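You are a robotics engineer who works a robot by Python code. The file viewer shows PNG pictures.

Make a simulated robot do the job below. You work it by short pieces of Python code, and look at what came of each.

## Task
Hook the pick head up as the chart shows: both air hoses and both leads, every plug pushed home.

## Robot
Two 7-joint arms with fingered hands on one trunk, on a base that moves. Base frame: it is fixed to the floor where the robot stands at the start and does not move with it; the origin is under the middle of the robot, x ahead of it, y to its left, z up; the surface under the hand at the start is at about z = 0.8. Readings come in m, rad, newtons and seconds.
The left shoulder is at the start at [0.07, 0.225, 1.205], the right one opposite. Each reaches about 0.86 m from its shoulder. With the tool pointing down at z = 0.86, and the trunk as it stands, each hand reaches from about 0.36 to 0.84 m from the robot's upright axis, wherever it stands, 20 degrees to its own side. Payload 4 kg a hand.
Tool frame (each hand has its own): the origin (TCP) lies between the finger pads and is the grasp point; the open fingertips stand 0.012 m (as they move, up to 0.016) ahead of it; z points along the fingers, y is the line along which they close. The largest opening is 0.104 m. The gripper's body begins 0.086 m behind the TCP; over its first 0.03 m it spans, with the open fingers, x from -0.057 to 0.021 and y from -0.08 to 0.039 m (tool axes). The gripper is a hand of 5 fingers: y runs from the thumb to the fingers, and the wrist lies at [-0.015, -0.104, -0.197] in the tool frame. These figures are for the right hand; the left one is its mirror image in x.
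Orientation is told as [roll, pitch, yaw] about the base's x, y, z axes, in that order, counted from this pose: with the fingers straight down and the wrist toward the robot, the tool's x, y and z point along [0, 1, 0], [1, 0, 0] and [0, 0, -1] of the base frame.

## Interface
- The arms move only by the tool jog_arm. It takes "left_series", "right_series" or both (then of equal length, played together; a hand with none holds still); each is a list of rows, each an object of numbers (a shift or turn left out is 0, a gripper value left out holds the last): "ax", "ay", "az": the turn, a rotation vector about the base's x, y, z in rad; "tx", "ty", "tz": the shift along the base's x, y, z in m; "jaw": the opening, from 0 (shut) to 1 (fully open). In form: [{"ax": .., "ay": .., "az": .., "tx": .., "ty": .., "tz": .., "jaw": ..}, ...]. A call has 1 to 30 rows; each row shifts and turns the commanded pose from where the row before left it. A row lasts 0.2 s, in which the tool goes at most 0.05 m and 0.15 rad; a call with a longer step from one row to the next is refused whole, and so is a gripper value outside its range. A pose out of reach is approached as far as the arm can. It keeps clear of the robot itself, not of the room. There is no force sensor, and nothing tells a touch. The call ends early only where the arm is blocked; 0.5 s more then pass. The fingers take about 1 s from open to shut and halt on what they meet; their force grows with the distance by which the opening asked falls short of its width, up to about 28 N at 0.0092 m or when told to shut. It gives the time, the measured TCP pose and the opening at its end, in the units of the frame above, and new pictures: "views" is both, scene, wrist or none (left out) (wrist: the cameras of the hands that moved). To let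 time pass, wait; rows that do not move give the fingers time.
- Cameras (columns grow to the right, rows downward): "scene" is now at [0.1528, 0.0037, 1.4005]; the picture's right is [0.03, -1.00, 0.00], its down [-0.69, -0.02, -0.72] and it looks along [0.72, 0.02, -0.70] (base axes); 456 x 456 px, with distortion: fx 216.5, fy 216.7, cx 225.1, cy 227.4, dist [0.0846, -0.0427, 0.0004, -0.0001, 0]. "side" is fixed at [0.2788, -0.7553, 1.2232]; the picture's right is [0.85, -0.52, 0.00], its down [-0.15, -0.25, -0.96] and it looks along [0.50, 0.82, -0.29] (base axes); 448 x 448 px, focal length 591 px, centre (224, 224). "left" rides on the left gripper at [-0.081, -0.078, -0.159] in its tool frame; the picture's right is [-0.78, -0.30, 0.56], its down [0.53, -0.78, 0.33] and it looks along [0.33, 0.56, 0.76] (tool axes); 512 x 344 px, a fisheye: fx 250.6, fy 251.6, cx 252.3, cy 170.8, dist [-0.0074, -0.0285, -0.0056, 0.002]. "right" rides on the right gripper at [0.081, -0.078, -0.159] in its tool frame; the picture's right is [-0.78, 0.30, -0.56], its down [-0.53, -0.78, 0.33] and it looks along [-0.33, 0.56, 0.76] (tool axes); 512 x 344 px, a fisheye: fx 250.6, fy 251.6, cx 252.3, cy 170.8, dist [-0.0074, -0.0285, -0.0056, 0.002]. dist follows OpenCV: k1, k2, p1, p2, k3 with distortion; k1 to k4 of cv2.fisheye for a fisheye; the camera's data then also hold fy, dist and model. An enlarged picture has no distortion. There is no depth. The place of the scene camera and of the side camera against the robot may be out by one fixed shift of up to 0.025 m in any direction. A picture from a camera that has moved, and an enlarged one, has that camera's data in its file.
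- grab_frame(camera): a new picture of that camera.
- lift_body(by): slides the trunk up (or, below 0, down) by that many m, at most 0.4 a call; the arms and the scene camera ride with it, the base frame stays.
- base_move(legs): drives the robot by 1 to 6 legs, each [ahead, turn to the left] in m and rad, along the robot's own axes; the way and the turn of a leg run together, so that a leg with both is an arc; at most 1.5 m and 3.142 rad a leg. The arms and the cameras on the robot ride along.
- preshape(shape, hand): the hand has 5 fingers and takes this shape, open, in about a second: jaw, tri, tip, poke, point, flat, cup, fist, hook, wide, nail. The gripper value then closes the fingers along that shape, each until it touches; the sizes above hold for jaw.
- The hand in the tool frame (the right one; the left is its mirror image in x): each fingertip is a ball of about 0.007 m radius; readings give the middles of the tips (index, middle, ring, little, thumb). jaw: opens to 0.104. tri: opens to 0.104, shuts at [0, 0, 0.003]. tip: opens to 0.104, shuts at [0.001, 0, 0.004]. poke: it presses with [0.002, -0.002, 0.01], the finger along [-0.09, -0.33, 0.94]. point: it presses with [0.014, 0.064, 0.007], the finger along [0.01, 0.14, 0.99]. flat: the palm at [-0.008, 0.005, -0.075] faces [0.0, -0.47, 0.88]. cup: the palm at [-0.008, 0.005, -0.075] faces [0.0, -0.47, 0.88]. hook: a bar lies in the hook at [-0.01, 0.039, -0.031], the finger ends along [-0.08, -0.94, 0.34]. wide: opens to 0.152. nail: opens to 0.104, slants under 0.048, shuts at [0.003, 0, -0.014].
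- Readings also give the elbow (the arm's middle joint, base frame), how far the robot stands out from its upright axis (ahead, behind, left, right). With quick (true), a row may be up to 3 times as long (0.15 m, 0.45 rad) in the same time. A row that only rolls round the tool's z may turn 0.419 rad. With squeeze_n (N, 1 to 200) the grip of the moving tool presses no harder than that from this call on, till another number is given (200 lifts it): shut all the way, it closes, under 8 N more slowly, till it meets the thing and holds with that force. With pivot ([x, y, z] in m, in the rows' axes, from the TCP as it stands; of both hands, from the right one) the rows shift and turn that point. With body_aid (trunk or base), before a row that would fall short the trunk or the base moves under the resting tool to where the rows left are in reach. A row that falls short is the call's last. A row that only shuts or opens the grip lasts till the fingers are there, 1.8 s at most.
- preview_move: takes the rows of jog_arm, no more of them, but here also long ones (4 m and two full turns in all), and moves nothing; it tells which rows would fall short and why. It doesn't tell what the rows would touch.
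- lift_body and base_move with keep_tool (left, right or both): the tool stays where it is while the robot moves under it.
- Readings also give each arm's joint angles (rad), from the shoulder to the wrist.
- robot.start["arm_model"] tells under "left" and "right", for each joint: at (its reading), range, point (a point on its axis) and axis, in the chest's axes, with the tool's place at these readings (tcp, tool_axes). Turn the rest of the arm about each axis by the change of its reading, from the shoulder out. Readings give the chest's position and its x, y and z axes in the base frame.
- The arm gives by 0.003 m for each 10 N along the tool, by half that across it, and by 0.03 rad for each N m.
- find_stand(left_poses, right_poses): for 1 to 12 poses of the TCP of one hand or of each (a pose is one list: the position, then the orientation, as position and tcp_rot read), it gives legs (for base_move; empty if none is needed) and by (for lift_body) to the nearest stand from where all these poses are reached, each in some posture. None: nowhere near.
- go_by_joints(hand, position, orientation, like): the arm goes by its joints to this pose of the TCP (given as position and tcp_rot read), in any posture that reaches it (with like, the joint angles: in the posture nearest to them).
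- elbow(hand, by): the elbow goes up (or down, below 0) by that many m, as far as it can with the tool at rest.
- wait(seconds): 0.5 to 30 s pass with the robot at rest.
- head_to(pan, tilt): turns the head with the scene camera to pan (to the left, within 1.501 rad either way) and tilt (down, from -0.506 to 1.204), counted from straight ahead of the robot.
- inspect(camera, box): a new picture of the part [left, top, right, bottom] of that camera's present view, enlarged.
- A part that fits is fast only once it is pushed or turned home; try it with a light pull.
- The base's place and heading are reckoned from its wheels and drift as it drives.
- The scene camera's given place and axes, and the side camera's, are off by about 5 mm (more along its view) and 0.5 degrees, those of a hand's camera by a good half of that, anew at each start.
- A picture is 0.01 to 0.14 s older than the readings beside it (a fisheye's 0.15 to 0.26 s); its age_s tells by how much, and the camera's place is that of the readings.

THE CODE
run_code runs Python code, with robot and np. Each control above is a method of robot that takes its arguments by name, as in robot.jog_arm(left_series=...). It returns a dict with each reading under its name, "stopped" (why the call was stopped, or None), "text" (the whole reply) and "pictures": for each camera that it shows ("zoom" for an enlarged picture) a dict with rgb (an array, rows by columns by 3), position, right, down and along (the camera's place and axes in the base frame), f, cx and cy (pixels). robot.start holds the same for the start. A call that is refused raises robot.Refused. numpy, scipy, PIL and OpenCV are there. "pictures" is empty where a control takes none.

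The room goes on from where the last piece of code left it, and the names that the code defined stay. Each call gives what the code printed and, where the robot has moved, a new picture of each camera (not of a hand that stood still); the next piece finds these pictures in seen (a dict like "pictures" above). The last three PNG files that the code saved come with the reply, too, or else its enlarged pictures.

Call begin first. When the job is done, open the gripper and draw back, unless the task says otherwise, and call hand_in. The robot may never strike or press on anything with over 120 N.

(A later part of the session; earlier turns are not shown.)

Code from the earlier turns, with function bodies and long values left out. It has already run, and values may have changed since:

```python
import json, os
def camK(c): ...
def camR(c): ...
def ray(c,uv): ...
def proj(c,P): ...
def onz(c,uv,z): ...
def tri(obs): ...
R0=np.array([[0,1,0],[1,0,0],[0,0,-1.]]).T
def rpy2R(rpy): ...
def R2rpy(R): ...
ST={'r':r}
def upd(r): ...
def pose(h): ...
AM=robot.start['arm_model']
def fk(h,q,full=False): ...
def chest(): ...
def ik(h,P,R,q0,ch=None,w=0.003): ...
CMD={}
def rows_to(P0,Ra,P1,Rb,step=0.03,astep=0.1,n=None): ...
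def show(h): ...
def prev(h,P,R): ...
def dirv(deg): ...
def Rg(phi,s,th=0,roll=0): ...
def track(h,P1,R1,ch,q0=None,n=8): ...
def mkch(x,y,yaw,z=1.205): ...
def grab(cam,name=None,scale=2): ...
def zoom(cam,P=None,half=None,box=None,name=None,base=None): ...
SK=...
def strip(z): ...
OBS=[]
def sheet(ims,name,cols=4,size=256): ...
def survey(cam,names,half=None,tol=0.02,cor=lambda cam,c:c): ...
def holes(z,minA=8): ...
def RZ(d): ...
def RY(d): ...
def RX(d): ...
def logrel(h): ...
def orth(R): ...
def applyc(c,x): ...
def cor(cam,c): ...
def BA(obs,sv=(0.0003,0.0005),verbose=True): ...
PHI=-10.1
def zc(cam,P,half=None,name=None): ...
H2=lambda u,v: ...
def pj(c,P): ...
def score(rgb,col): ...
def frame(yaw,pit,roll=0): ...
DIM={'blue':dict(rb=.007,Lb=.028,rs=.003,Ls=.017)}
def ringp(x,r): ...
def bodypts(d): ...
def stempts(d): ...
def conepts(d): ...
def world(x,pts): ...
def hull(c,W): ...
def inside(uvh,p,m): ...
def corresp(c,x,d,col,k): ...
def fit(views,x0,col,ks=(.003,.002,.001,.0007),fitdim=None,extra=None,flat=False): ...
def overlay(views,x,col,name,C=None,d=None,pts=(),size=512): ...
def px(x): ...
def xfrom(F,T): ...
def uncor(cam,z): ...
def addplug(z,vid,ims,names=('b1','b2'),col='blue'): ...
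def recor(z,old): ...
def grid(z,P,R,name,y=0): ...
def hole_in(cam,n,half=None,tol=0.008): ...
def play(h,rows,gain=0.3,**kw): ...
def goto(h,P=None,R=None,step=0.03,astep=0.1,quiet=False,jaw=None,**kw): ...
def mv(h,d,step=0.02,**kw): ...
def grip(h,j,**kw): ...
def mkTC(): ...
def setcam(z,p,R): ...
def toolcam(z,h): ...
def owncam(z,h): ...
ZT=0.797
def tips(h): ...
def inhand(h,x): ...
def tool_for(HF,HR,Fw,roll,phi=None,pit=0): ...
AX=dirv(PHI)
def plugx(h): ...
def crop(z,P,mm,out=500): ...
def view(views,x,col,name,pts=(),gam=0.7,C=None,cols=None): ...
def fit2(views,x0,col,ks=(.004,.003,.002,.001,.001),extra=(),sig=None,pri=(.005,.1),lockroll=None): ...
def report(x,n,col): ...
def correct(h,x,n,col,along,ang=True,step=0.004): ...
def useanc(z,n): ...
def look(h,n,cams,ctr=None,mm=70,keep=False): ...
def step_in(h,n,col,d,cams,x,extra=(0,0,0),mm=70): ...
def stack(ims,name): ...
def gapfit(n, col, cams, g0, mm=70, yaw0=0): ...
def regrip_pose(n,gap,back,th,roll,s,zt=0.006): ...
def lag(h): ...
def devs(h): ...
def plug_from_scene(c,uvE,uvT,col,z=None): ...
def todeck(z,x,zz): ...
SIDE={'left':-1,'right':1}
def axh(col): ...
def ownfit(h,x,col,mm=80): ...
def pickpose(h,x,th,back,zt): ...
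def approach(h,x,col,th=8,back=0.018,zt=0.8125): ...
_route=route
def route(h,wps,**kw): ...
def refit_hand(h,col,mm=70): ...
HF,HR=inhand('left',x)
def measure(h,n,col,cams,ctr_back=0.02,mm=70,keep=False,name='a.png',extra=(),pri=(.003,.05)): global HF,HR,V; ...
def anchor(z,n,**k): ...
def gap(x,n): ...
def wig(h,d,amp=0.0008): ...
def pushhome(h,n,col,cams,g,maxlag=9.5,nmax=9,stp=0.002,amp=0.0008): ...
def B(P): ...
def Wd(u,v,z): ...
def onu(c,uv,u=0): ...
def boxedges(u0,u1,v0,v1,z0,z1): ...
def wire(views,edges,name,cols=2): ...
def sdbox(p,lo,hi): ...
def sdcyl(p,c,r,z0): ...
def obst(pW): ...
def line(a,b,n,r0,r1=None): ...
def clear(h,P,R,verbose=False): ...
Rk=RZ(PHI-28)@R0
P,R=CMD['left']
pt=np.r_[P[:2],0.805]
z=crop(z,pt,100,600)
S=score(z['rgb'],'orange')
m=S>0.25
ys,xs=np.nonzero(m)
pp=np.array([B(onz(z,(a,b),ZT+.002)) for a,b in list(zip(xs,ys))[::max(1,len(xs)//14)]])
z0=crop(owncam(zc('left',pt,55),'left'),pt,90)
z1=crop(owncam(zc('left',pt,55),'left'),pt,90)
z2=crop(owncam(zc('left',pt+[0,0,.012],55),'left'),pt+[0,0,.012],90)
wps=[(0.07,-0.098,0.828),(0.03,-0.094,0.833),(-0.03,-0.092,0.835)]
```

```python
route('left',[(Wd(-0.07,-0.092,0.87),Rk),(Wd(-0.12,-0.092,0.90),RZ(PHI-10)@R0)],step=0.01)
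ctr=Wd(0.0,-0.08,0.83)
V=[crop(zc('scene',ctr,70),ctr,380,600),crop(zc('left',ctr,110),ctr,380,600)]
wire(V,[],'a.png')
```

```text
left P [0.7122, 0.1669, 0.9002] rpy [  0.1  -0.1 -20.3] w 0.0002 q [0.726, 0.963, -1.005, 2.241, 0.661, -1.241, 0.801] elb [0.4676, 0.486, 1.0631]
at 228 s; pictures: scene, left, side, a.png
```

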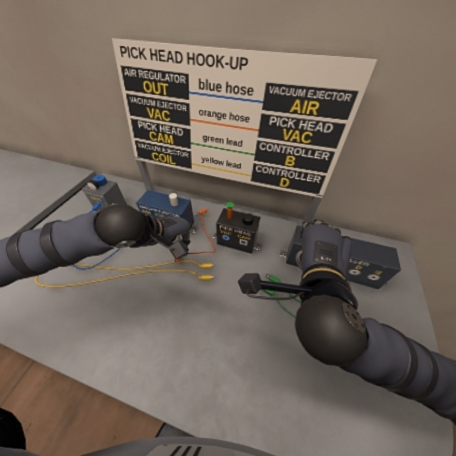

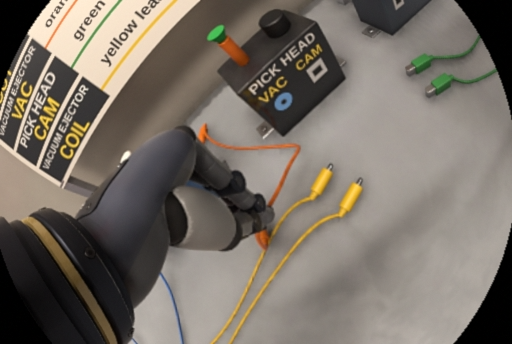

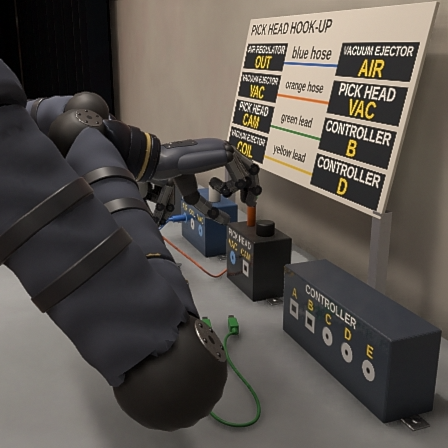

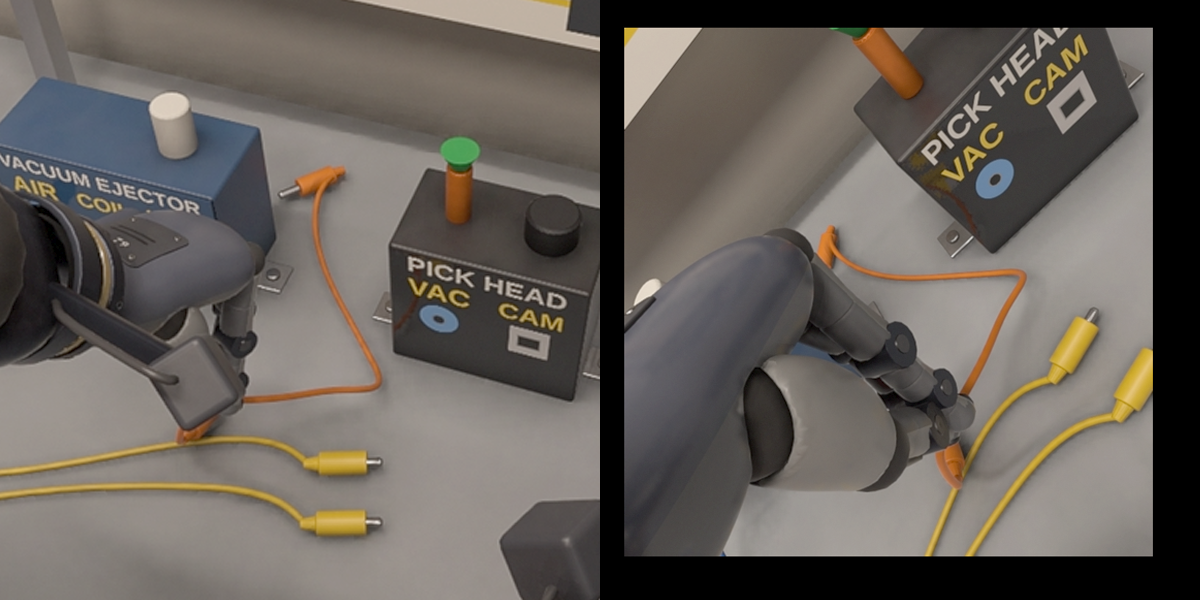

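```python
Rh=RZ(PHI-10)@RY(-25)@R0
route('left',[(Wd(-0.11,-0.088,0.98),RZ(PHI-10)@RY(-12)@R0),(Wd(-0.10,-0.085,1.08),Rh)],step=0.008)
ctr=Wd(-0.03,-0.08,0.90)
V=[crop(zc('scene',ctr,85),ctr,420,600),crop(zc('right',ctr,100),ctr,420,600)]
wire(V,[],'a.png')
```

```text
left P [0.7323, 0.1706, 1.0793] rpy [  0.1 -25.  -20.3] w 0.0002 q [0.859, 1.126, -0.752, 2.477, 0.689, -1.164, 0.908] elb [0.4525, 0.516, 1.1177]
at 234 s; pictures: scene, left, side, a.png
```

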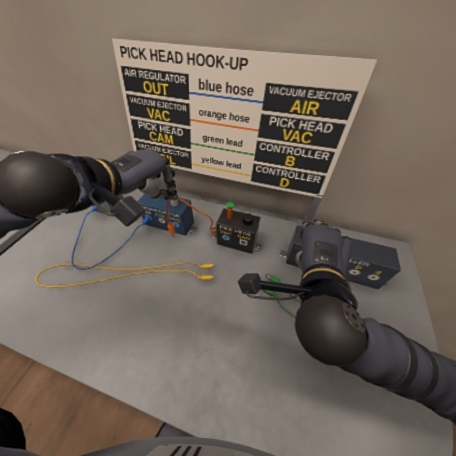

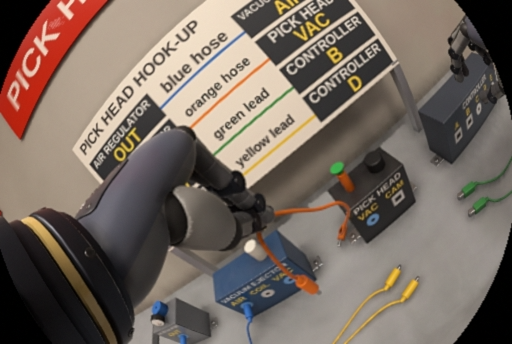

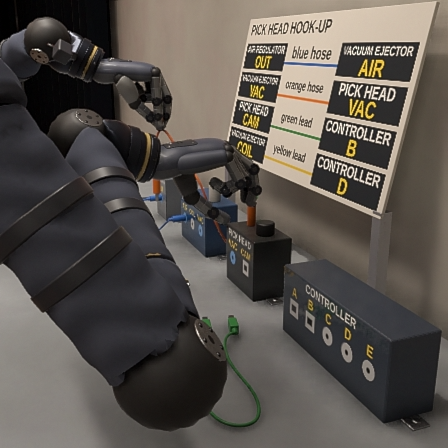

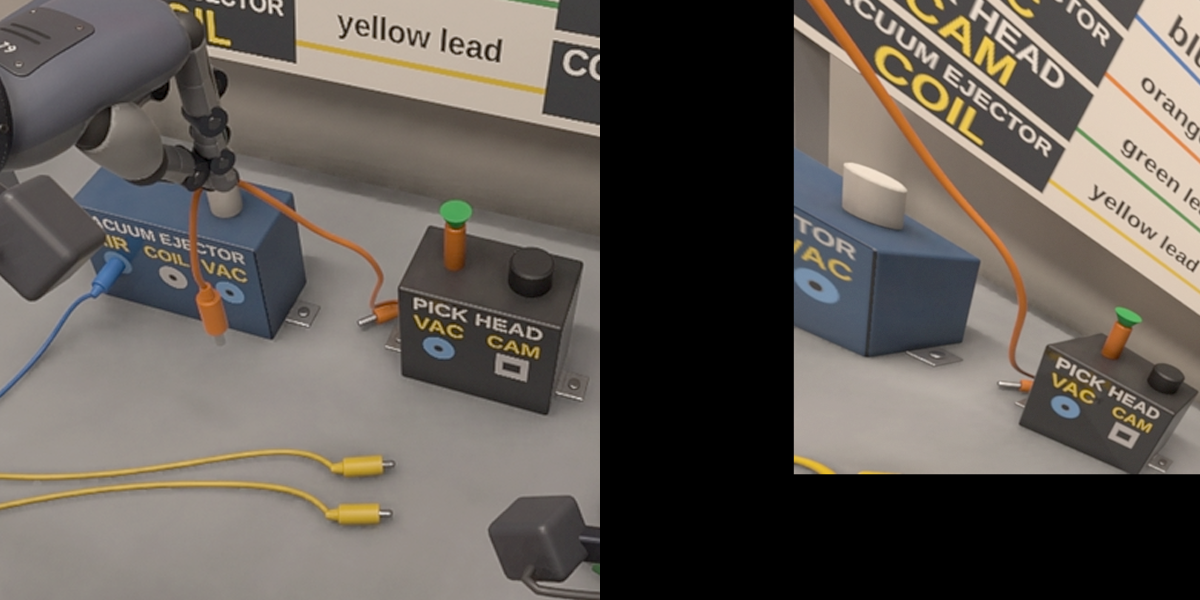

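```python
def resync():
    for h in('left','right'): CMD[h]=pose(h)
route('left',[(Wd(-0.06,-0.05,1.10),Rh)],step=0.008)
upd(robot.lift_body(by=0.04));resync()
c1=crop(zc('scene',ctr,85),ctr,420,500)
upd(robot.lift_body(by=0.06));resync();show('left')
upd(robot.wait(seconds=1))
V=[c1,crop(zc('scene',ctr,85),ctr,420,500)]
wire(V,[],'a.png')
```

```text
left P [0.7791, 0.1974, 1.1007] rpy [ -0.1 -25.  -20.3] w 0.0002 q [0.927, 1.127, -0.724, 2.304, 0.836, -1.086, 0.754] elb [0.4563, 0.5175, 1.127]
left P [0.7772, 0.1972, 1.1988] rpy [ -0.1 -25.  -20.3] w 0.0002 q [0.939, 1.136, -0.74, 2.306, 0.838, -1.079, 0.761] elb [0.4524, 0.5173, 1.2286]
at 241 s; pictures: scene, right, left, side, a.png
```

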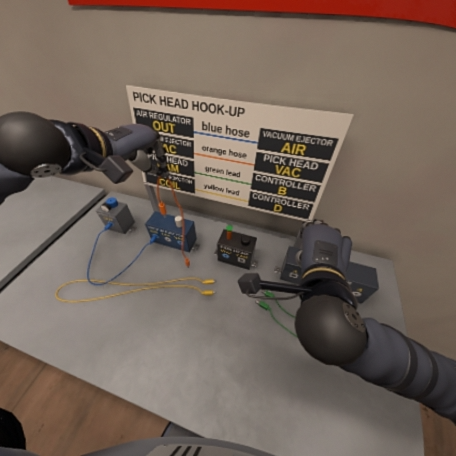

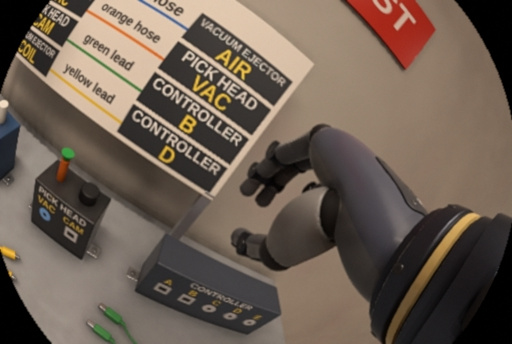

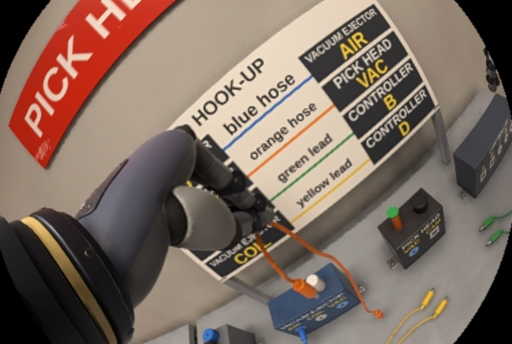

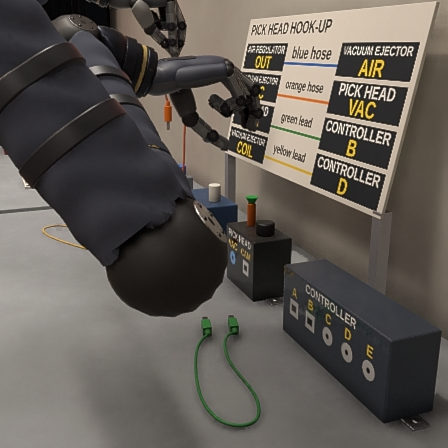

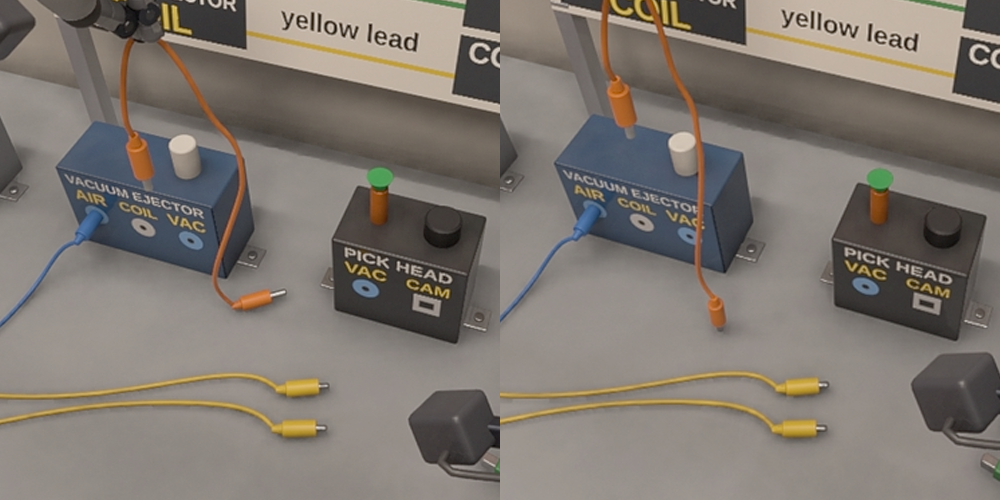

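```python
upd(robot.lift_body(by=0.035));resync()
r=upd(robot.base_move(legs=[[-0.15,0]]));resync();print(r['robot x, y, heading'],B(CMD['left'][0]))
route('left',[(Wd(-0.19,-0.15,1.235),RZ(PHI-10)@RY(-20)@R0)],step=0.008)
upd(robot.wait(seconds=3))
ctr=Wd(-0.19,-0.12,0.85)
V=[crop(zc('scene',ctr,85),ctr,420,500),crop(zc('side',ctr,100),ctr,300,500)]
wire(V,[(Wd(-0.19,-0.15,ZT),Wd(-0.19,-0.15,ZT+0.03))],'a.png')
```

```text
[0.1014, -0.0036, 0.002] [-0.2066 -0.0769  1.2351]
left P [0.6304, 0.12, 1.2361] rpy [ -0.1 -20.2 -20.1] w 0.0002 q [1.086, 0.82, -0.845, 2.257, 0.759, -1.384, 0.831] elb [0.3892, 0.4531, 1.2427]
at 251 s; pictures: scene, right, left, side, a.png
```

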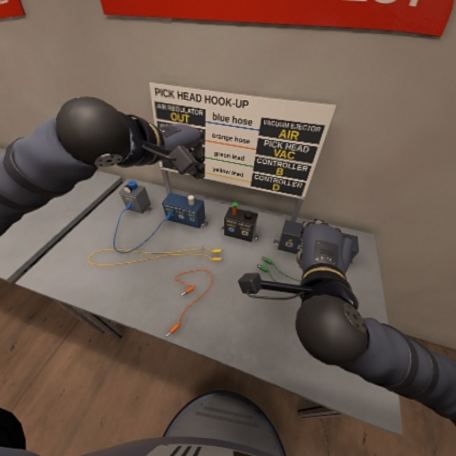

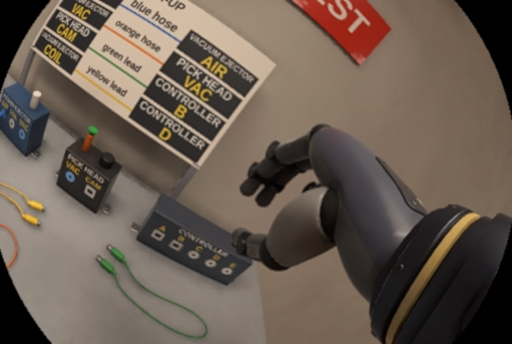

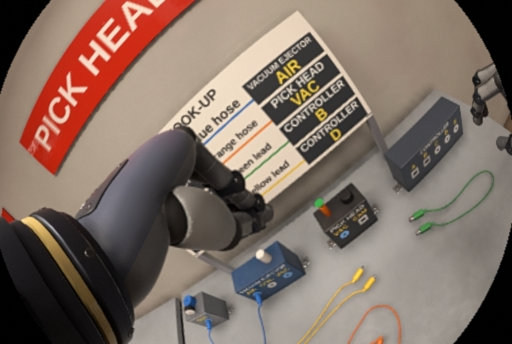

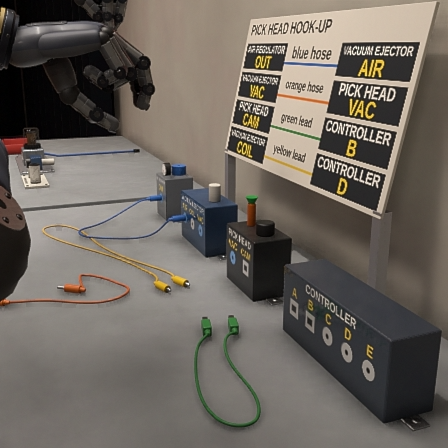

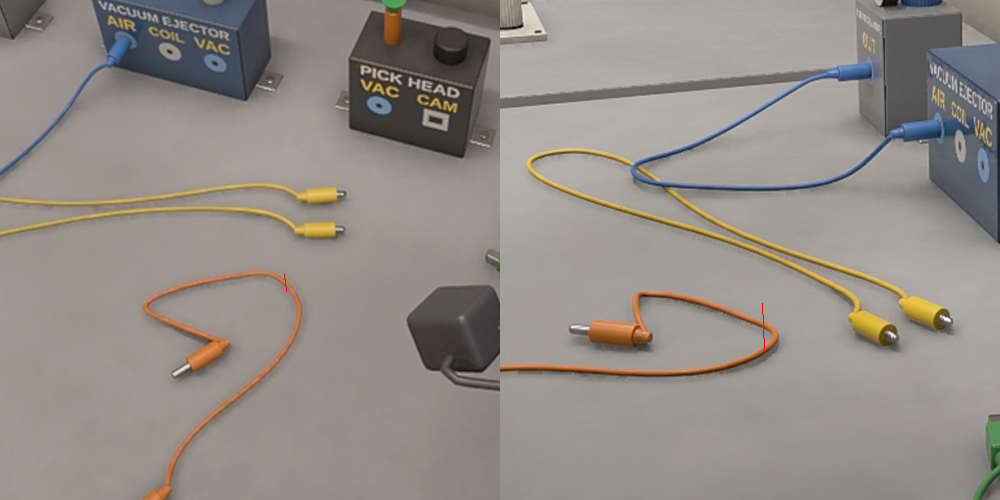

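```python
DIM['orange']=dict(DIM['blue'])
c=cor('scene',robot.grab_frame(camera='scene')['pictures']['scene'])
XO=[];ims=[]
for E_,T_ in[((194,287),(181,295)),((179,324),(167,335))]:
    x0=plug_from_scene(c,E_,T_,'orange');z=zc('scene',x0[:3])
    x,d,C,e=fit([z],x0,'orange',ks=(.006,.004,.002,.001),flat=True);x=todeck(z,x,ZT+0.00675);print(px(x),B(x[:3]),e,len(C[0]));XO.append(x)
    ims.append(crop(z,x[:3],170))
view(ims,XO,'orange','a.png')
for uv in[(100,312),(166,338),(230,362),(400,432)]: print('edge',onz(c,uv,ZT),B(onz(c,uv,ZT)))
```

```text
F [0.5508 0.186  0.8038] yaw 134.1 pitch -0.0 roll -0.0 [-0.2815 -0.1007  0.8038] 0.04333876318834923 50
F [0.4227 0.1946 0.8038] yaw 144.3 pitch -0.0 roll 0.0 [-0.409  -0.1147  0.8038] 0.045048512631012276 57
edge [0.4528 0.4368 0.797 ] [-0.4219  0.129   0.797 ]
edge [0.4085 0.2056 0.797 ] [-0.425  -0.1063  0.797 ]
edge [0.3767 0.0099 0.797 ] [-0.4219 -0.3046  0.797 ]
edge [ 0.2977 -0.4032  0.797 ] [-0.4273 -0.7251  0.797 ]
at 254 s; pictures: a.png
```

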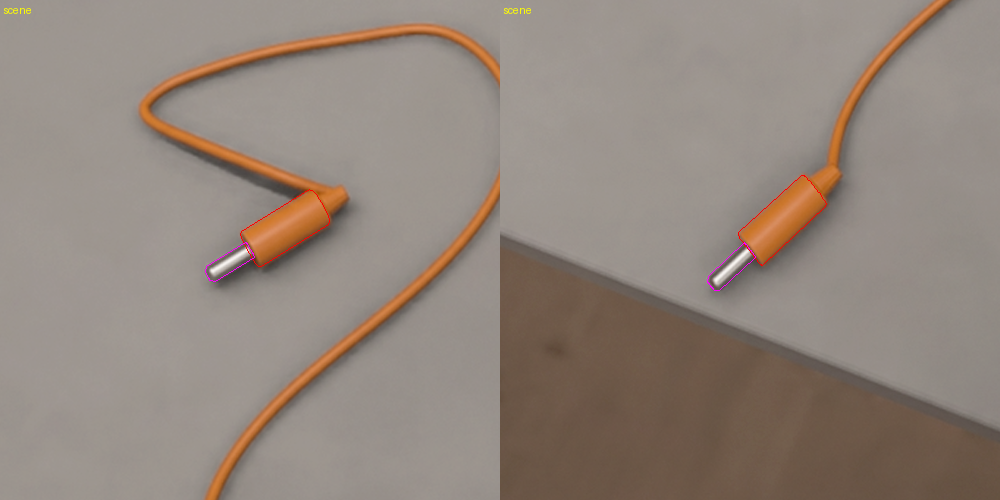

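```python
def fkfast(h):
    m=AM[h];A=np.array(m['axis']);A/=np.linalg.norm(A,axis=1)[:,None];Pn=np.array(m['point']);at=np.array(m['at']);tcp=np.array(m['tcp']);TA=orth(np.array(m['tool_axes']).T)
    K=[np.array([[0,-a[2],a[1]],[a[2],0,-a[0]],[-a[1],a[0],0]]) for a in A];K2=[k@k for k in K];I=np.eye(3)
    def f(q):
        R=I;t=np.zeros(3);pts=np.zeros((7,3));ax=np.zeros((7,3))
        for i in range(7):
            pts[i]=R@Pn[i]+t;ax[i]=R@A[i];d=q[i]-at[i];Ri=I+np.sin(d)*K[i]+(1-np.cos(d))*K2[i]
            t=R@(Pn[i]-Ri@Pn[i])+t;R=R@Ri
        return R@tcp+t,R@TA,pts,ax
    return f
FK={h:fkfast(h) for h in AM};RG=np.array(AM['left']['range'])
def ikm(h,P,R,ch,q0,it=60):
    cp,cR=ch;Pl=cR.T@(P-cp);Rl=cR.T@R;q=np.array(q0,float)
    for k in range(it):
        p,RR,pts,ax=FK[h](q);E=Rl@RR.T;w=0.5*np.array([E[2,1]-E[1,2],E[0,2]-E[2,0],E[1,0]-E[0,1]]);e=np.r_[Pl-p,0.3*w]
        J=np.r_[np.cross(ax,p-pts).T,0.3*ax.T];Ji=J.T@np.linalg.inv(J@J.T+1e-4*np.eye(6))
        g=np.exp(-(q-RG[:,0])/0.2)-np.exp(-(RG[:,1]-q)/0.2)
        dq=Ji@e+(np.eye(7)-Ji@J)@g*(0.3 if k<it-8 else 0);q=np.clip(q+dq*min(1,0.4/max(1e-9,abs(dq).max())),RG[:,0],RG[:,1])
    err=np.linalg.norm(e);mg=np.minimum(q-RG[:,0],RG[:,1]-q);mg[3]=min(mg[3],q[3]-0.45)
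    return q,err,mg.min(),cR@pts[3]+cp
qs=[0.9,0.8,-1.1,1.5,0.6,-1.6,1.8]
for h,n in[('left','VAC'),('left','COIL'),('left','PVAC'),('left','CAM'),('right','PVAC'),('right','CAM'),('right','B'),('right','D'),('left','B'),('left','D')]:
    out=[]
    for bx in(0.18,0.25,0.31):
        for yaw in(-40,-25,-10,0,15,30,45):
            for z in(1.2,1.3):
                q,e,m,el=ikm(h,SK[n]-0.025*AX+[0,0,0.008],Rg(PHI,SIDE[h],10),mkch(bx,0,yaw,z),qs,40)
                if e<0.002: out.append((round(m,2),bx,yaw,z,q.round(1).tolist()))
    out.sort(reverse=True);print(h,n)
    for o in out[:3]+[o for o in out if o[2]==0][:2]: print('   ',o)
```

```text
left VAC
    (np.float64(0.43), 0.18, 0, 1.3, [0.9, 0.4, -1.3, 1.1, 0.4, -1.6, 2.2])
    (np.float64(0.4), 0.18, -25, 1.3, [0.6, 1.0, -1.1, 1.5, 0.5, -1.6, 2.5])
    (np.float64(0.39), 0.25, 15, 1.3, [1.0, 0.1, -1.4, 1.1, 0.4, -1.6, 2.2])
    (np.float64(0.43), 0.18, 0, 1.3, [0.9, 0.4, -1.3, 1.1, 0.4, -1.6, 2.2])
    (np.float64(0.3), 0.25, 0, 1.3, [0.9, 0.5, -1.3, 1.4, 0.4, -1.7, 2.4])
left COIL
    (np.float64(0.5), 0.18, 0, 1.3, [0.9, 0.4, -1.2, 1.1, 0.4, -1.5, 2.1])
    (np.float64(0.5), 0.18, -25, 1.3, [0.6, 1.1, -1.0, 1.5, 0.6, -1.5, 2.4])
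    (np.float64(0.46), 0.25, 15, 1.3, [1.0, 0.2, -1.3, 1.1, 0.3, -1.5, 2.1])
    (np.float64(0.5), 0.18, 0, 1.3, [0.9, 0.4, -1.2, 1.1, 0.4, -1.5, 2.1])
    (np.float64(0.37), 0.25, 0, 1.3, [0.9, 0.6, -1.3, 1.4, 0.4, -1.6, 2.3])
left PVAC
    (np.float64(0.31), 0.18, 0, 1.3, [1.0, -0.0, -1.4, 0.9, 0.4, -1.7, 2.4])
    (np.float64(0.24), 0.18, 0, 1.2, [1.3, 0.1, -1.7, 1.2, 0.9, -1.8, 2.6])
    (np.float64(0.23), 0.18, -10, 1.2, [1.4, 0.4, -1.8, 1.4, 1.0, -1.8, 2.7])
    (np.float64(0.31), 0.18, 0, 1.3, [1.0, -0.0, -1.4, 0.9, 0.4, -1.7, 2.4])
    (np.float64(0.24), 0.18, 0, 1.2, [1.3, 0.1, -1.7, 1.2, 0.9, -1.8, 2.6])
left CAM
    (np.float64(0.24), 0.18, 0, 1.3, [1.0, -0.2, -1.4, 0.7, 0.4, -1.7, 2.4])
    (np.float64(0.22), 0.18, 0, 1.2, [1.3, -0.1, -1.7, 1.0, 0.9, -1.8, 2.6])
    (np.float64(0.22), 0.18, -10, 1.2, [1.4, 0.2, -1.8, 1.3, 1.1, -1.8, 2.8])
    (np.float64(0.24), 0.18, 0, 1.3, [1.0, -0.2, -1.4, 0.7, 0.4, -1.7, 2.4])
    (np.float64(0.22), 0.18, 0, 1.2, [1.3, -0.1, -1.7, 1.0, 0.9, -1.8, 2.6])
right PVAC
    (np.float64(0.09), 0.18, 15, 1.2, [1.3, -0.1, -1.7, 0.7, 1.1, -1.9, 2.9])
    (np.float64(0.02), 0.31, 0, 1.3, [0.9, -0.4, -1.4, 0.7, 0.5, -2.0, 2.9])
    (np.float64(0.01), 0.18, 30, 1.3, [0.9, 0.2, -1.1, 0.9, 0.5, -2.0, 2.9])
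    (np.float64(0.02), 0.31, 0, 1.3, [0.9, -0.4, -1.4, 0.7, 0.5, -2.0, 2.9])
right CAM
    (np.float64(0.1), 0.25, 0, 1.3, [1.0, -0.3, -1.4, 0.7, 0.5, -1.9, 2.8])
    (np.float64(0.1), 0.18, 15, 1.3, [1.0, 0.0, -1.2, 0.8, 0.5, -1.9, 2.8])
    (np.float64(0.03), 0.18, 0, 1.2, [1.3, -0.4, -1.5, 0.5, 0.9, -1.9, 2.6])
    (np.float64(0.1), 0.25, 0, 1.3, [1.0, -0.3, -1.4, 0.7, 0.5, -1.9, 2.8])
    (np.float64(0.03), 0.18, 0, 1.2, [1.3, -0.4, -1.5, 0.5, 0.9, -1.9, 2.6])
right B
    (np.float64(0.21), 0.18, -10, 1.2, [1.4, 0.1, -1.8, 1.2, 1.1, -1.8, 2.8])
    (np.float64(0.2), 0.25, -25, 1.2, [1.4, -0.1, -1.9, 1.3, 1.1, -1.8, 2.8])
    (np.float64(0.2), 0.18, -10, 1.3, [1.0, 0.1, -1.4, 1.0, 0.5, -1.8, 2.6])
    (np.float64(0.15), 0.18, 0, 1.3, [1.0, 0.3, -1.4, 1.2, 0.6, -1.9, 2.7])
    (np.float64(0.11), 0.18, 0, 1.2, [1.4, 0.4, -1.8, 1.4, 1.1, -1.8, 2.9])
right D
    (np.float64(0.29), 0.18, -25, 1.3, [1.0, -0.1, -1.4, 0.8, 0.4, -1.6, 2.3])
    (np.float64(0.24), 0.25, -25, 1.2, [1.4, 0.1, -1.9, 1.4, 1.0, -1.8, 2.7])
    (np.float64(0.24), 0.18, -25, 1.2, [1.3, -0.0, -1.6, 1.1, 0.8, -1.8, 2.5])
    (np.float64(0.2), 0.18, 0, 1.2, [1.4, 0.7, -1.8, 1.6, 1.0, -1.8, 2.8])
    (np.float64(0.19), 0.18, 0, 1.3, [0.9, 0.6, -1.3, 1.4, 0.6, -1.8, 2.6])
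left B
    (np.float64(0.14), 0.18, -25, 1.2, [1.4, -0.1, -1.8, 0.9, 1.2, -1.9, 2.9])
    (np.float64(0.04), 0.18, -25, 1.3, [1.0, -0.2, -1.3, 0.5, 0.5, -1.8, 2.6])
    (np.float64(0.04), 0.18, -40, 1.3, [0.9, 0.2, -1.2, 1.0, 0.6, -2.0, 2.9])
left D
    (np.float64(0.06), 0.18, -40, 1.2, [1.3, 0.0, -1.7, 0.8, 1.2, -1.9, 2.9])
    (np.float64(0.0), 0.25, -40, 1.3, [0.9, -0.1, -1.0, 0.8, 0.4, -2.0, 2.9])
    (np.float64(-0.07), 0.18, -40, 1.3, [1.1, -0.2, -1.1, 0.4, 0.5, -1.8, 2.7])
at 254 s; pictures: none, as the robot has not moved
```

```python
for x in XO:
    ph=np.degrees(x[3])-360;P,_=pickpose('left',x,8,0.017,0.812)
    for bx in(0.0,0.1,0.18):
        for z in(1.2,1.34,1.44):
            q=np.array(qs);ok=[]
            for p in np.linspace(-60,ph,10):
                q,e,m,el=ikm('left',P,Rg(p,-1,8),mkch(bx,0,0,z),q,30);ok.append(m if e<0.002 else -1)
            print(round(ph),bx,z,np.round(ok,2)[[0,3,6,8,9]],q.round(1),el.round(2))
```

```text
-226 0.0 1.2 [0.6  0.85 0.71 0.29 0.07] [ 1.3  0.2 -1.6  0.5  2.  -1.7 -2.1] [0.38 0.28 1.1 ]
-226 0.0 1.34 [ 0.89  0.75  0.2  -1.   -1.  ] [ 1.1  0.  -1.9  0.  -0.9  1.6  0.8] [0.36 0.27 1.19]
-226 0.0 1.44 [ 0.54  0.37 -1.   -1.   -1.  ] [ 0.9  0.  -1.9  0.1 -0.8  1.4  0.7] [0.34 0.27 1.26]
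-226 0.1 1.2 [0.4  0.49 0.87 0.69 0.54] [ 1.2  0.6 -1.6  1.3  2.  -1.5 -1.7] [0.44 0.4  1.11]
-226 0.1 1.34 [0.74 0.86 0.42 0.52 0.4 ] [ 1.1  0.4 -1.8  0.8 -1.   1.3  1.1] [0.44 0.33 1.19]
-226 0.1 1.44 [ 0.91  0.82  0.34 -1.   -1.  ] [ 0.9  0.  -1.8  0.  -1.   1.4  0.7] [0.42 0.27 1.23]
-226 0.18 1.2 [0.18 0.25 0.57 0.78 0.66] [ 1.2  0.8 -1.7  1.7  1.9 -1.3 -1.6] [0.48 0.44 1.11]
-226 0.18 1.34 [0.58 0.64 0.17 0.64 0.71] [ 1.1  0.6 -1.9  1.3 -1.2  1.1  1.3] [0.5  0.39 1.2 ]
-226 0.18 1.44 [0.86 0.89 0.52 0.47 0.37] [ 0.9  0.4 -1.8  0.8 -1.1  1.1  1. ] [0.49 0.33 1.23]
-216 0.0 1.2 [0.31 0.39 0.72 0.83 0.65] [ 1.2  0.7 -1.6  1.5  2.  -1.4 -1.6] [0.31 0.43 1.1 ]
-216 0.0 1.34 [0.7  0.77 0.27 0.67 0.62] [ 1.1  0.5 -1.8  1.1 -1.   1.2  1.3] [0.33 0.38 1.19]
-216 0.0 1.44 [ 0.95  0.89  0.55  0.18 -0.05] [ 0.9  0.2 -1.8  0.4 -0.9  1.2  0.9] [0.31 0.28 1.22]
-216 0.1 1.2 [0.07 0.12 0.39 0.57 0.64] [ 1.1  0.9 -1.6  1.9  1.9 -1.2 -1.4] [0.36 0.48 1.11]
-216 0.1 1.34 [0.49 0.53 0.07 0.55 0.68] [ 1.   0.7 -1.9  1.5 -1.2  1.   1.5] [0.39 0.43 1.2 ]
-216 0.1 1.44 [0.82 0.91 0.52 0.67 0.65] [ 0.8  0.5 -1.8  1.1 -1.1  0.9  1.2] [0.38 0.38 1.24]
-216 0.18 1.2 [-1.   -1.    0.17  0.32  0.38] [ 1.   1.1 -1.6  2.1  1.7 -1.1 -1.3] [0.39 0.51 1.1 ]
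-216 0.18 1.34 [0.39 0.41 0.22 0.27 0.58] [ 1.   0.8 -2.   1.8 -1.4  0.8  1.6] [0.44 0.46 1.21]
-216 0.18 1.44 [0.73 0.8  0.52 0.6  0.68] [ 0.8  0.7 -1.9  1.4 -1.3  0.8  1.4] [0.43 0.42 1.24]
at 254 s; pictures: none, as the robot has not moved
```

```python
upd(robot.lift_body(by=-0.08));r=upd(robot.base_move(legs=[[0.07,0]]));resync();print(r['robot x, y, heading'],r['chest position'])
route('right',[([0.66,-0.30,0.97],RZ(-10)@RY(-35)@R0)]) if _route('right',[([0.66,-0.30,0.97],RZ(-10)@RY(-35)@R0)],go=False) else None
def checkcal(names=('COIL','VAC','PVAC','CAM','A','B','C','D','E'),cam='scene'):
    n0=len(OBS);ims,res=survey(cam,list(names),cor=cor,tol=0.012);del OBS[n0:];out=[]
    for o in res:
        c=cor(cam,o['c']);sc=c['f']/((SK[o['n']]-c['position'])@c['along']);out.append((o['n'],((o['uv']-pj(c,SK[o['n']]))/sc*1000).round(1).tolist()))
    print(cam,out)
checkcal()
DIM['yellow']=dict(rb=.007,Lb=.028,rs=.0028,Ls=.010)
Py=np.array([0.712,0.115,0.804])
va=zc('scene',Py)
upd(robot.jog_arm(left_series=[{'jaw':0.24}]))
route('left',[([0.70,0.20,0.98],Rg(-100,-1,8)),([0.72,0.17,0.87],Rg(-100,-1,8))])
vc=zc('left',Py,55);vb=zc('side',Py)
view([crop(v,Py,90) for v in(va,vb,vc)],None,'yellow','a.png',pts=[Py])
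```

```text
[0.1727, -0.0018, -0.001] [0.1709, -0.0017, 1.2614]
right P [0.6609, -0.3002, 0.9698] rpy [ -0.2 -35.1  -9.9] w 0.0273 q [0.216, 1.192, -0.85, 2.311, -0.419, -1.147, 1.604] elb [0.2844, -0.5256, 1.1316]
scene [('COIL', [1.7, -0.1]), ('VAC', [1.4, -0.2]), ('PVAC', [1.2, 0.1]), ('CAM', [1.2, 0.1]), ('A', [1.1, 0.4]), ('B', [1.1, 0.5]), ('C', [1.2, 0.6]), ('D', [1.2, 0.6]), ('E', [1.1, 0.5])]
left P [0.7215, 0.1694, 0.8698] rpy [-8.1  0.1 -9.9] w 0.0256 q [0.674, 0.792, -1.005, 1.794, 0.632, -0.986, 0.806] elb [0.402, 0.4434, 1.0746]
at 269 s; pictures: scene, right, left, side, a.png
```

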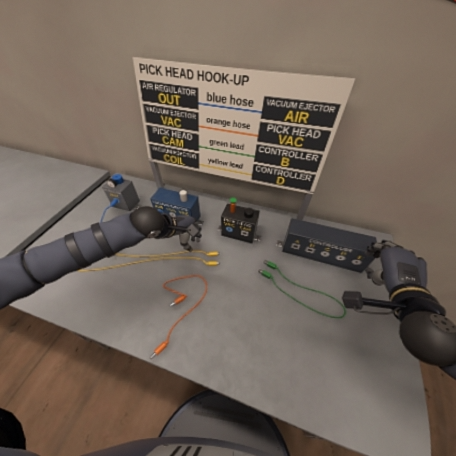

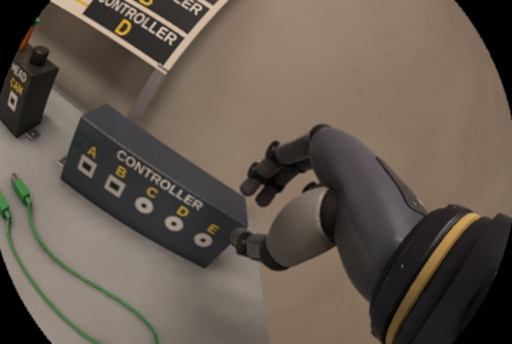

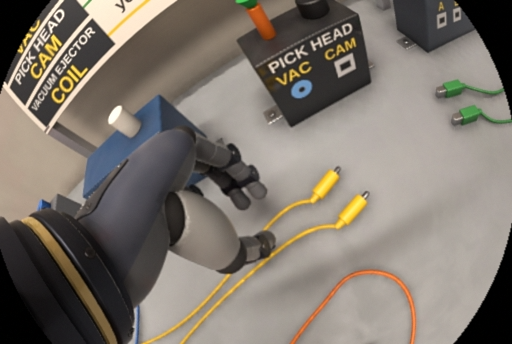

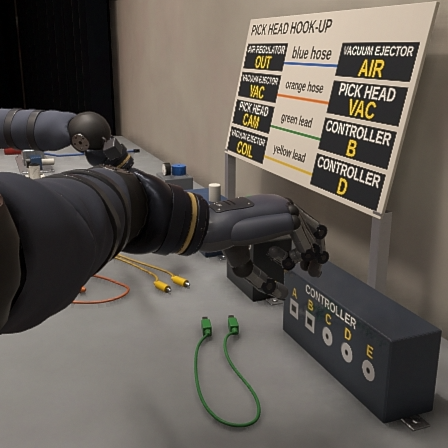

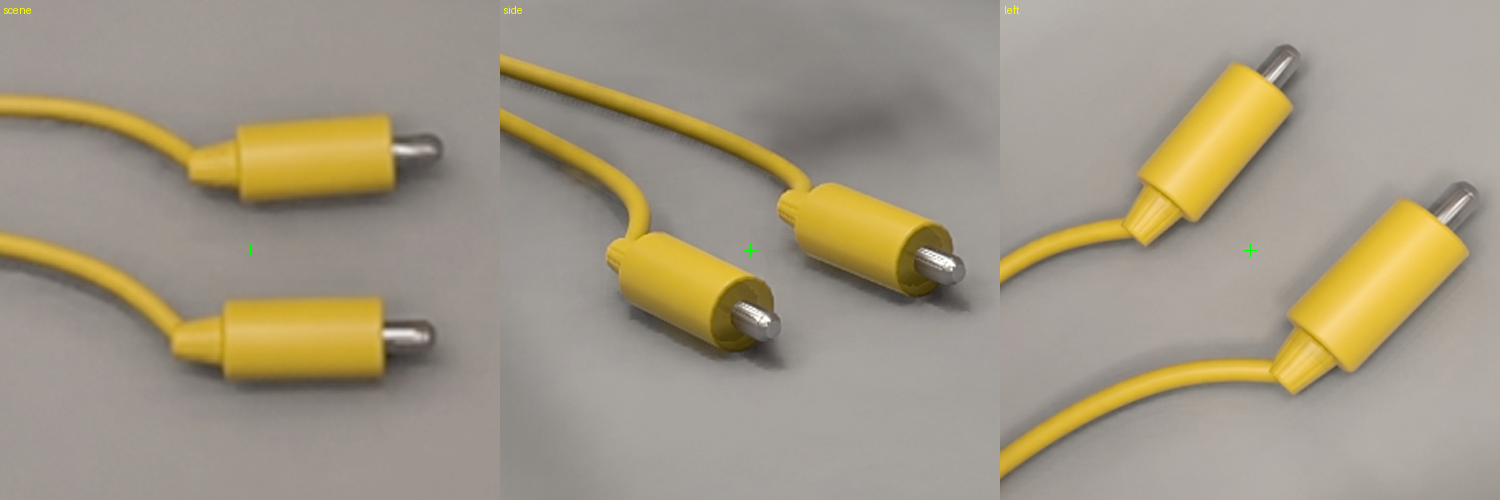

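```python
cv=[crop(v,Py,90) for v in(va,vb,vc)]
XY=[]
for Fp,Tp in[((383,338),(436,335)),((392,152),(443,148))]:
    F=onz(cv[0],Fp,0.8038);T_=onz(cv[0],Tp,0.8038);x0=xfrom(F,T_)
    x,d,C,e=fit([cv[0]],x0,'yellow',fitdim=['rb','Lb'],flat=True);x=todeck(cv[0],x,0.8038);print(px(x),d,np.linalg.norm(T_-F));XY.append(x)
DIM['yellow']=dict(rb=.00675,Lb=.0275,rs=.0027,Ls=.0095)
def pick(h,x,col,th=6,back=0.0165,zt=0.811,sq=10,lift=0.025,jaw=0.24):
    global HF,HR
    P,R=pickpose(h,x,th,back,0.85);route(h,[(P,R)])
    if abs(ST['r'][h+'_grip_width']-jaw*0.104)>0.004: grip(h,jaw)
    x=approach(h,x,col,th,back,zt+0.001)
    x1,z=ownfit(h,x,col)
    P,R=pickpose(h,x1,th,back,zt);goto(h,P,R,step=0.004,gain=0,quiet=True)
    grip(h,0.0,squeeze_n=sq);print(*devs(h)[:2])
    HF,HR=inhand(h,x1)
    mv(h,[0,0,lift],step=0.007,gain=0,quiet=True)
    HF=np.array([HF[0],0,0.009])
    x0=plugx(h);z2=crop(owncam(zc(h,x0[:3]),h),x0[:3],70)
    view([z,z2],[x1,x0],col,'a.png')
    print('width',ST['r'][h+'_grip_width'])
pick('left',XY[0],'yellow')
```

```text
F [0.6978 0.088  0.8038] yaw -80.1 pitch 0.0 roll 0.0 {'rb': np.float64(0.00717204007036684), 'Lb': np.float64(0.027786353317971555), 'rs': 0.0028, 'Ls': 0.01} 0.00939724155718785
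F [0.737  0.0932 0.8038] yaw -75.6 pitch -0.0 roll -0.0 {'rb': np.float64(0.007163230642590445), 'Lb': np.float64(0.028219185621763315), 'rs': 0.0028, 'Ls': 0.01} 0.009389581287137152
left P [0.6945, 0.1043, 0.8511] rpy [-5.9  0.1  9.8] w 0.0256 q [0.595, 0.545, -1.042, 1.848, 0.209, -1.365, 1.265] elb [0.4141, 0.3776, 1.0255]
own F [0.6976 0.0896 0.8038] yaw -80.1 pitch 0.0 roll 0.0 44
own F [0.6977 0.0893 0.8038] yaw -79.8 pitch 0.0 roll -0.0 52
left P [0.6952, 0.1059, 0.8149] rpy [-6.  -0.4 10.4] w 0.025 q [0.545, 0.531, -1.056, 1.77, 0.141, -1.276, 1.29] elb [0.4033, 0.3794, 1.014]
own F [0.6969 0.0885 0.8038] yaw -79.7 pitch 0.0 roll -0.0 52
width 0.0104 [[-0.0087, 0.0097, 0.0038], [0.0086, 0.0122, 0.0036]] [0.0002, -0.0119, 0.0028]
lag ax 0.8 lat -0.7 z -1.7 rot [ 2. -4.  1.]
width 0.0101
at 276 s; pictures: scene, left, side, a.png
```

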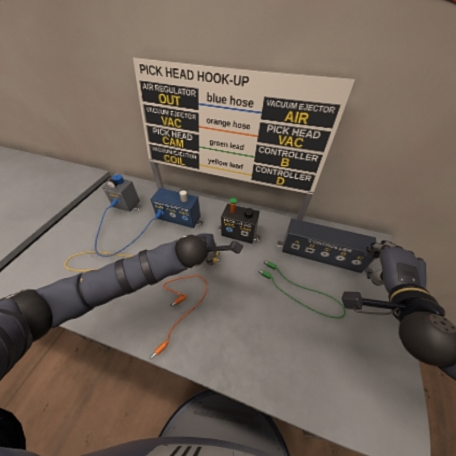

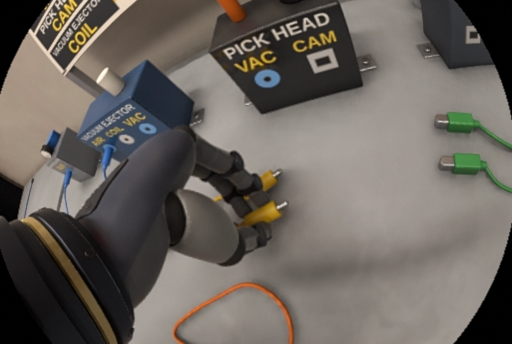

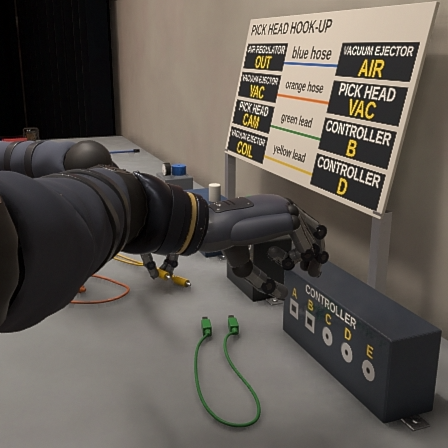

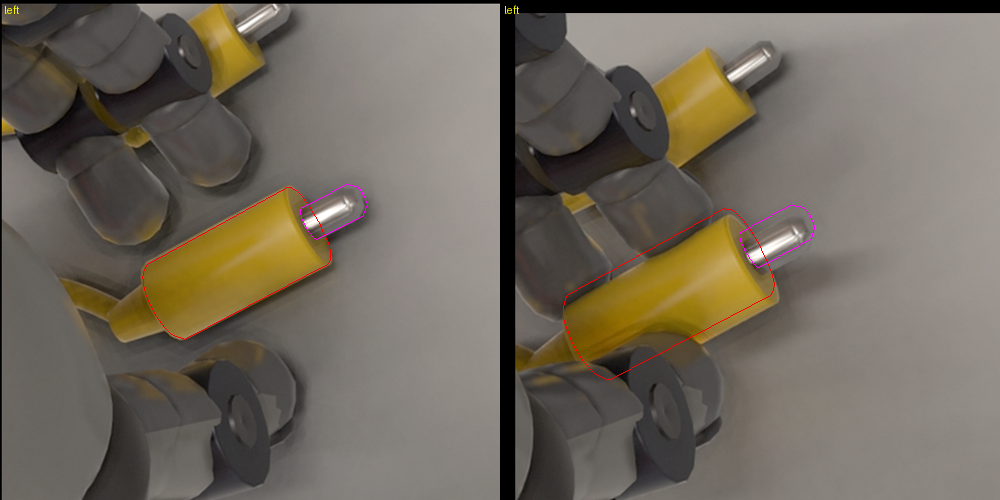

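```python
def place(h,P,R,jaw=0.24,zt=0.812):
    route(h,[(np.r_[P[:2],0.825],R)],step=0.012)
    goto(h,np.r_[P[:2],zt],R,step=0.005,gain=0,quiet=True)
    upd(robot.jog_arm(**{h+'_series':[{'jaw':jaw},{}]}))
    mv(h,[0,0,0.05],step=0.012,quiet=True)
Rq=Rg(-95,-1,6)
route('left',[(Wd(-0.16,-0.02,0.85),Rg(-85,-1,6)),(Wd(-0.29,0.19,0.845),Rq),(Wd(-0.30,0.09,0.84),Rq)],step=0.02)
place('left',Wd(-0.30,0.09,0),Rq)
route('left',[(Wd(-0.12,-0.10,0.88),Rg(-76,-1,6))])
pick('left',XY[1],'yellow')
assert ST['r']['left_grip_width']>0.006
route('left',[(Wd(-0.13,-0.02,0.85),Rg(-85,-1,6)),(Wd(-0.225,0.16,0.845),Rq),(Wd(-0.235,0.09,0.84),Rq)],step=0.02)
place('left',Wd(-0.235,0.09,0),Rq)
route('left',[(Wd(-0.25,0.0,0.92),Rg(-120,-1,6))])
os.remove('a.png');cL=grab('left','a.png',1)
```

```text
left P [0.566, 0.3766, 0.84] rpy [-6.1  0.1 -4.8] w 0.0102 q [0.255, 1.52, -1.031, 2.023, 0.417, -0.396, 1.176] elb [0.2626, 0.5524, 1.2279]
left P [0.567, 0.3779, 0.8246] rpy [-6.1  0.2 -5.2] w 0.0102 q [0.241, 1.482, -1.038, 1.983, 0.386, -0.379, 1.175] elb [0.2645, 0.5511, 1.2179]
left P [0.7078, 0.1595, 0.8795] rpy [-6.   0.1 13.8] w 0.0263 q [0.656, 0.679, -1.021, 1.894, 0.319, -1.365, 1.293] elb [0.4136, 0.4163, 1.06]
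left P [0.7324, 0.109, 0.8501] rpy [-5.8  0.  14.3] w 0.0263 q [0.689, 0.511, -1.082, 1.712, 0.244, -1.342, 1.321] elb [0.4396, 0.3683, 1.0381]
own F [0.7378 0.0934 0.8038] yaw -73.5 pitch 0.0 roll -0.0 47
own F [0.7369 0.0932 0.8038] yaw -73.6 pitch 0.0 roll 0.0 52
left P [0.7322, 0.1097, 0.8136] rpy [-6.  -0.1 16.5] w 0.0263 q [0.641, 0.475, -1.093, 1.623, 0.171, -1.281, 1.368] elb [0.4291, 0.3554, 1.0244]
own F [0.7369 0.094  0.8038] yaw -73.5 pitch 0.0 roll -0.0 50
width 0.0121 [[-0.0083, 0.0117, 0.0046], [0.0098, 0.011, 0.003]] [-0.0001, -0.0123, 0.0018]
lag ax -1.7 lat 1.1 z -0.8 rot [ 2. -1.  1.]
width 0.0119
left P [0.6306, 0.3639, 0.8378] rpy [-6.  -0.2 -4.6] w 0.0106 q [0.473, 1.351, -1.082, 1.88, 0.702, -0.503, 0.866] elb [0.2919, 0.5391, 1.1872]
left P [0.631, 0.3664, 0.8251] rpy [-6.1 -0.1 -4.8] w 0.0106 q [0.454, 1.323, -1.087, 1.841, 0.677, -0.48, 0.869] elb [0.2971, 0.5395, 1.1777]
left P [0.5991, 0.28, 0.9193] rpy [ -5.7   0.1 -30.3] w 0.0268 q [0.627, 1.403, -1.063, 2.121, 1.145, -0.637, 0.281] elb [0.2931, 0.5443, 1.2103]
at 307 s; pictures: scene, left, side, a.png
```

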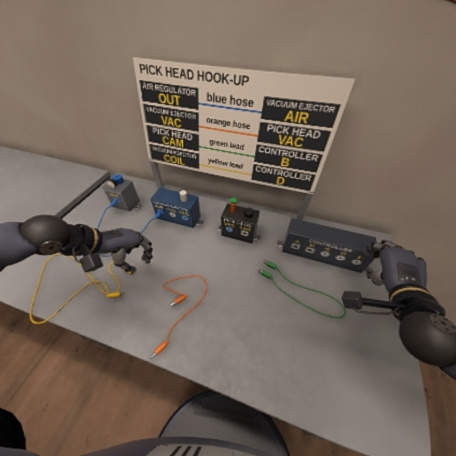

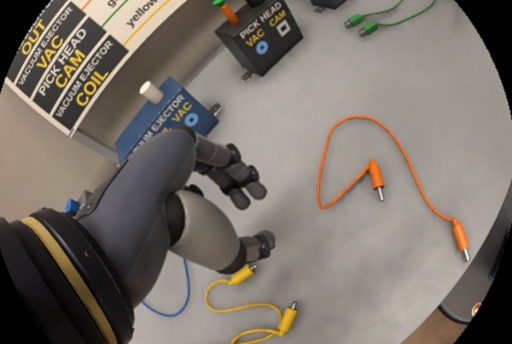

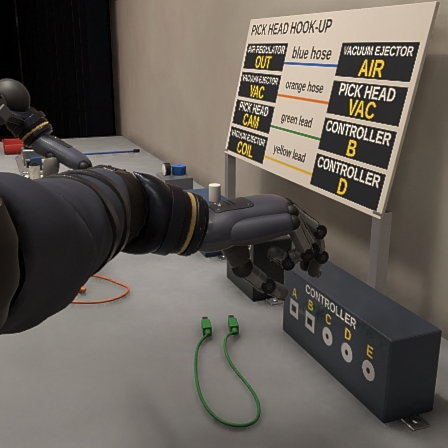

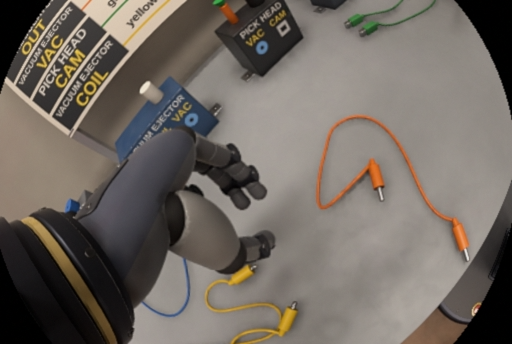

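```python
x=XO[1].copy();x[3]-=2*np.pi
P,R=pickpose('left',x,6,0.0165,0.86)
route('left',[([0.58,0.22,0.90],Rg(-165,-1,6)),([0.52,0.2,0.88],Rg(-205,-1,6)),(P,R)])
pick('left',x,'orange')
```

```text
left P [0.4368, 0.1847, 0.8598] rpy [  -6.1   -0.1 -125.6] w 0.0268 q [0.686, 1.058, -1.269, 2.105, 1.632, -1.241, -1.293] elb [0.3619, 0.4999, 1.1247]
left P [0.4379, 0.1834, 0.8495] rpy [  -6.3   -0.2 -125.4] w 0.0268 q [0.672, 1.047, -1.276, 2.082, 1.621, -1.23, -1.307] elb [0.3622, 0.4987, 1.1229]
own F [0.4265 0.1936 0.8038] yaw -215.6 pitch 0.0 roll 0.0 41
own F [0.4258 0.1936 0.8038] yaw -215.8 pitch 0.0 roll -0.0 51
left P [0.4412, 0.1841, 0.8112] rpy [  -5.9    0.  -125.8] w 0.0269 q [0.628, 0.997, -1.3, 1.984, 1.576, -1.192, -1.374] elb [0.363, 0.49, 1.1049]
own F [0.4251 0.1945 0.8038] yaw -216.1 pitch 0.0 roll -0.0 51
width 0.012 [[-0.0083, 0.0116, 0.0038], [0.0086, 0.0115, 0.0029]] [0.0003, -0.012, 0.0017]
lag ax 0.1 lat 0.6 z -0.9 rot [ 1. -4.  2.]
width 0.012
at 317 s; pictures: scene, left, side, a.png
```

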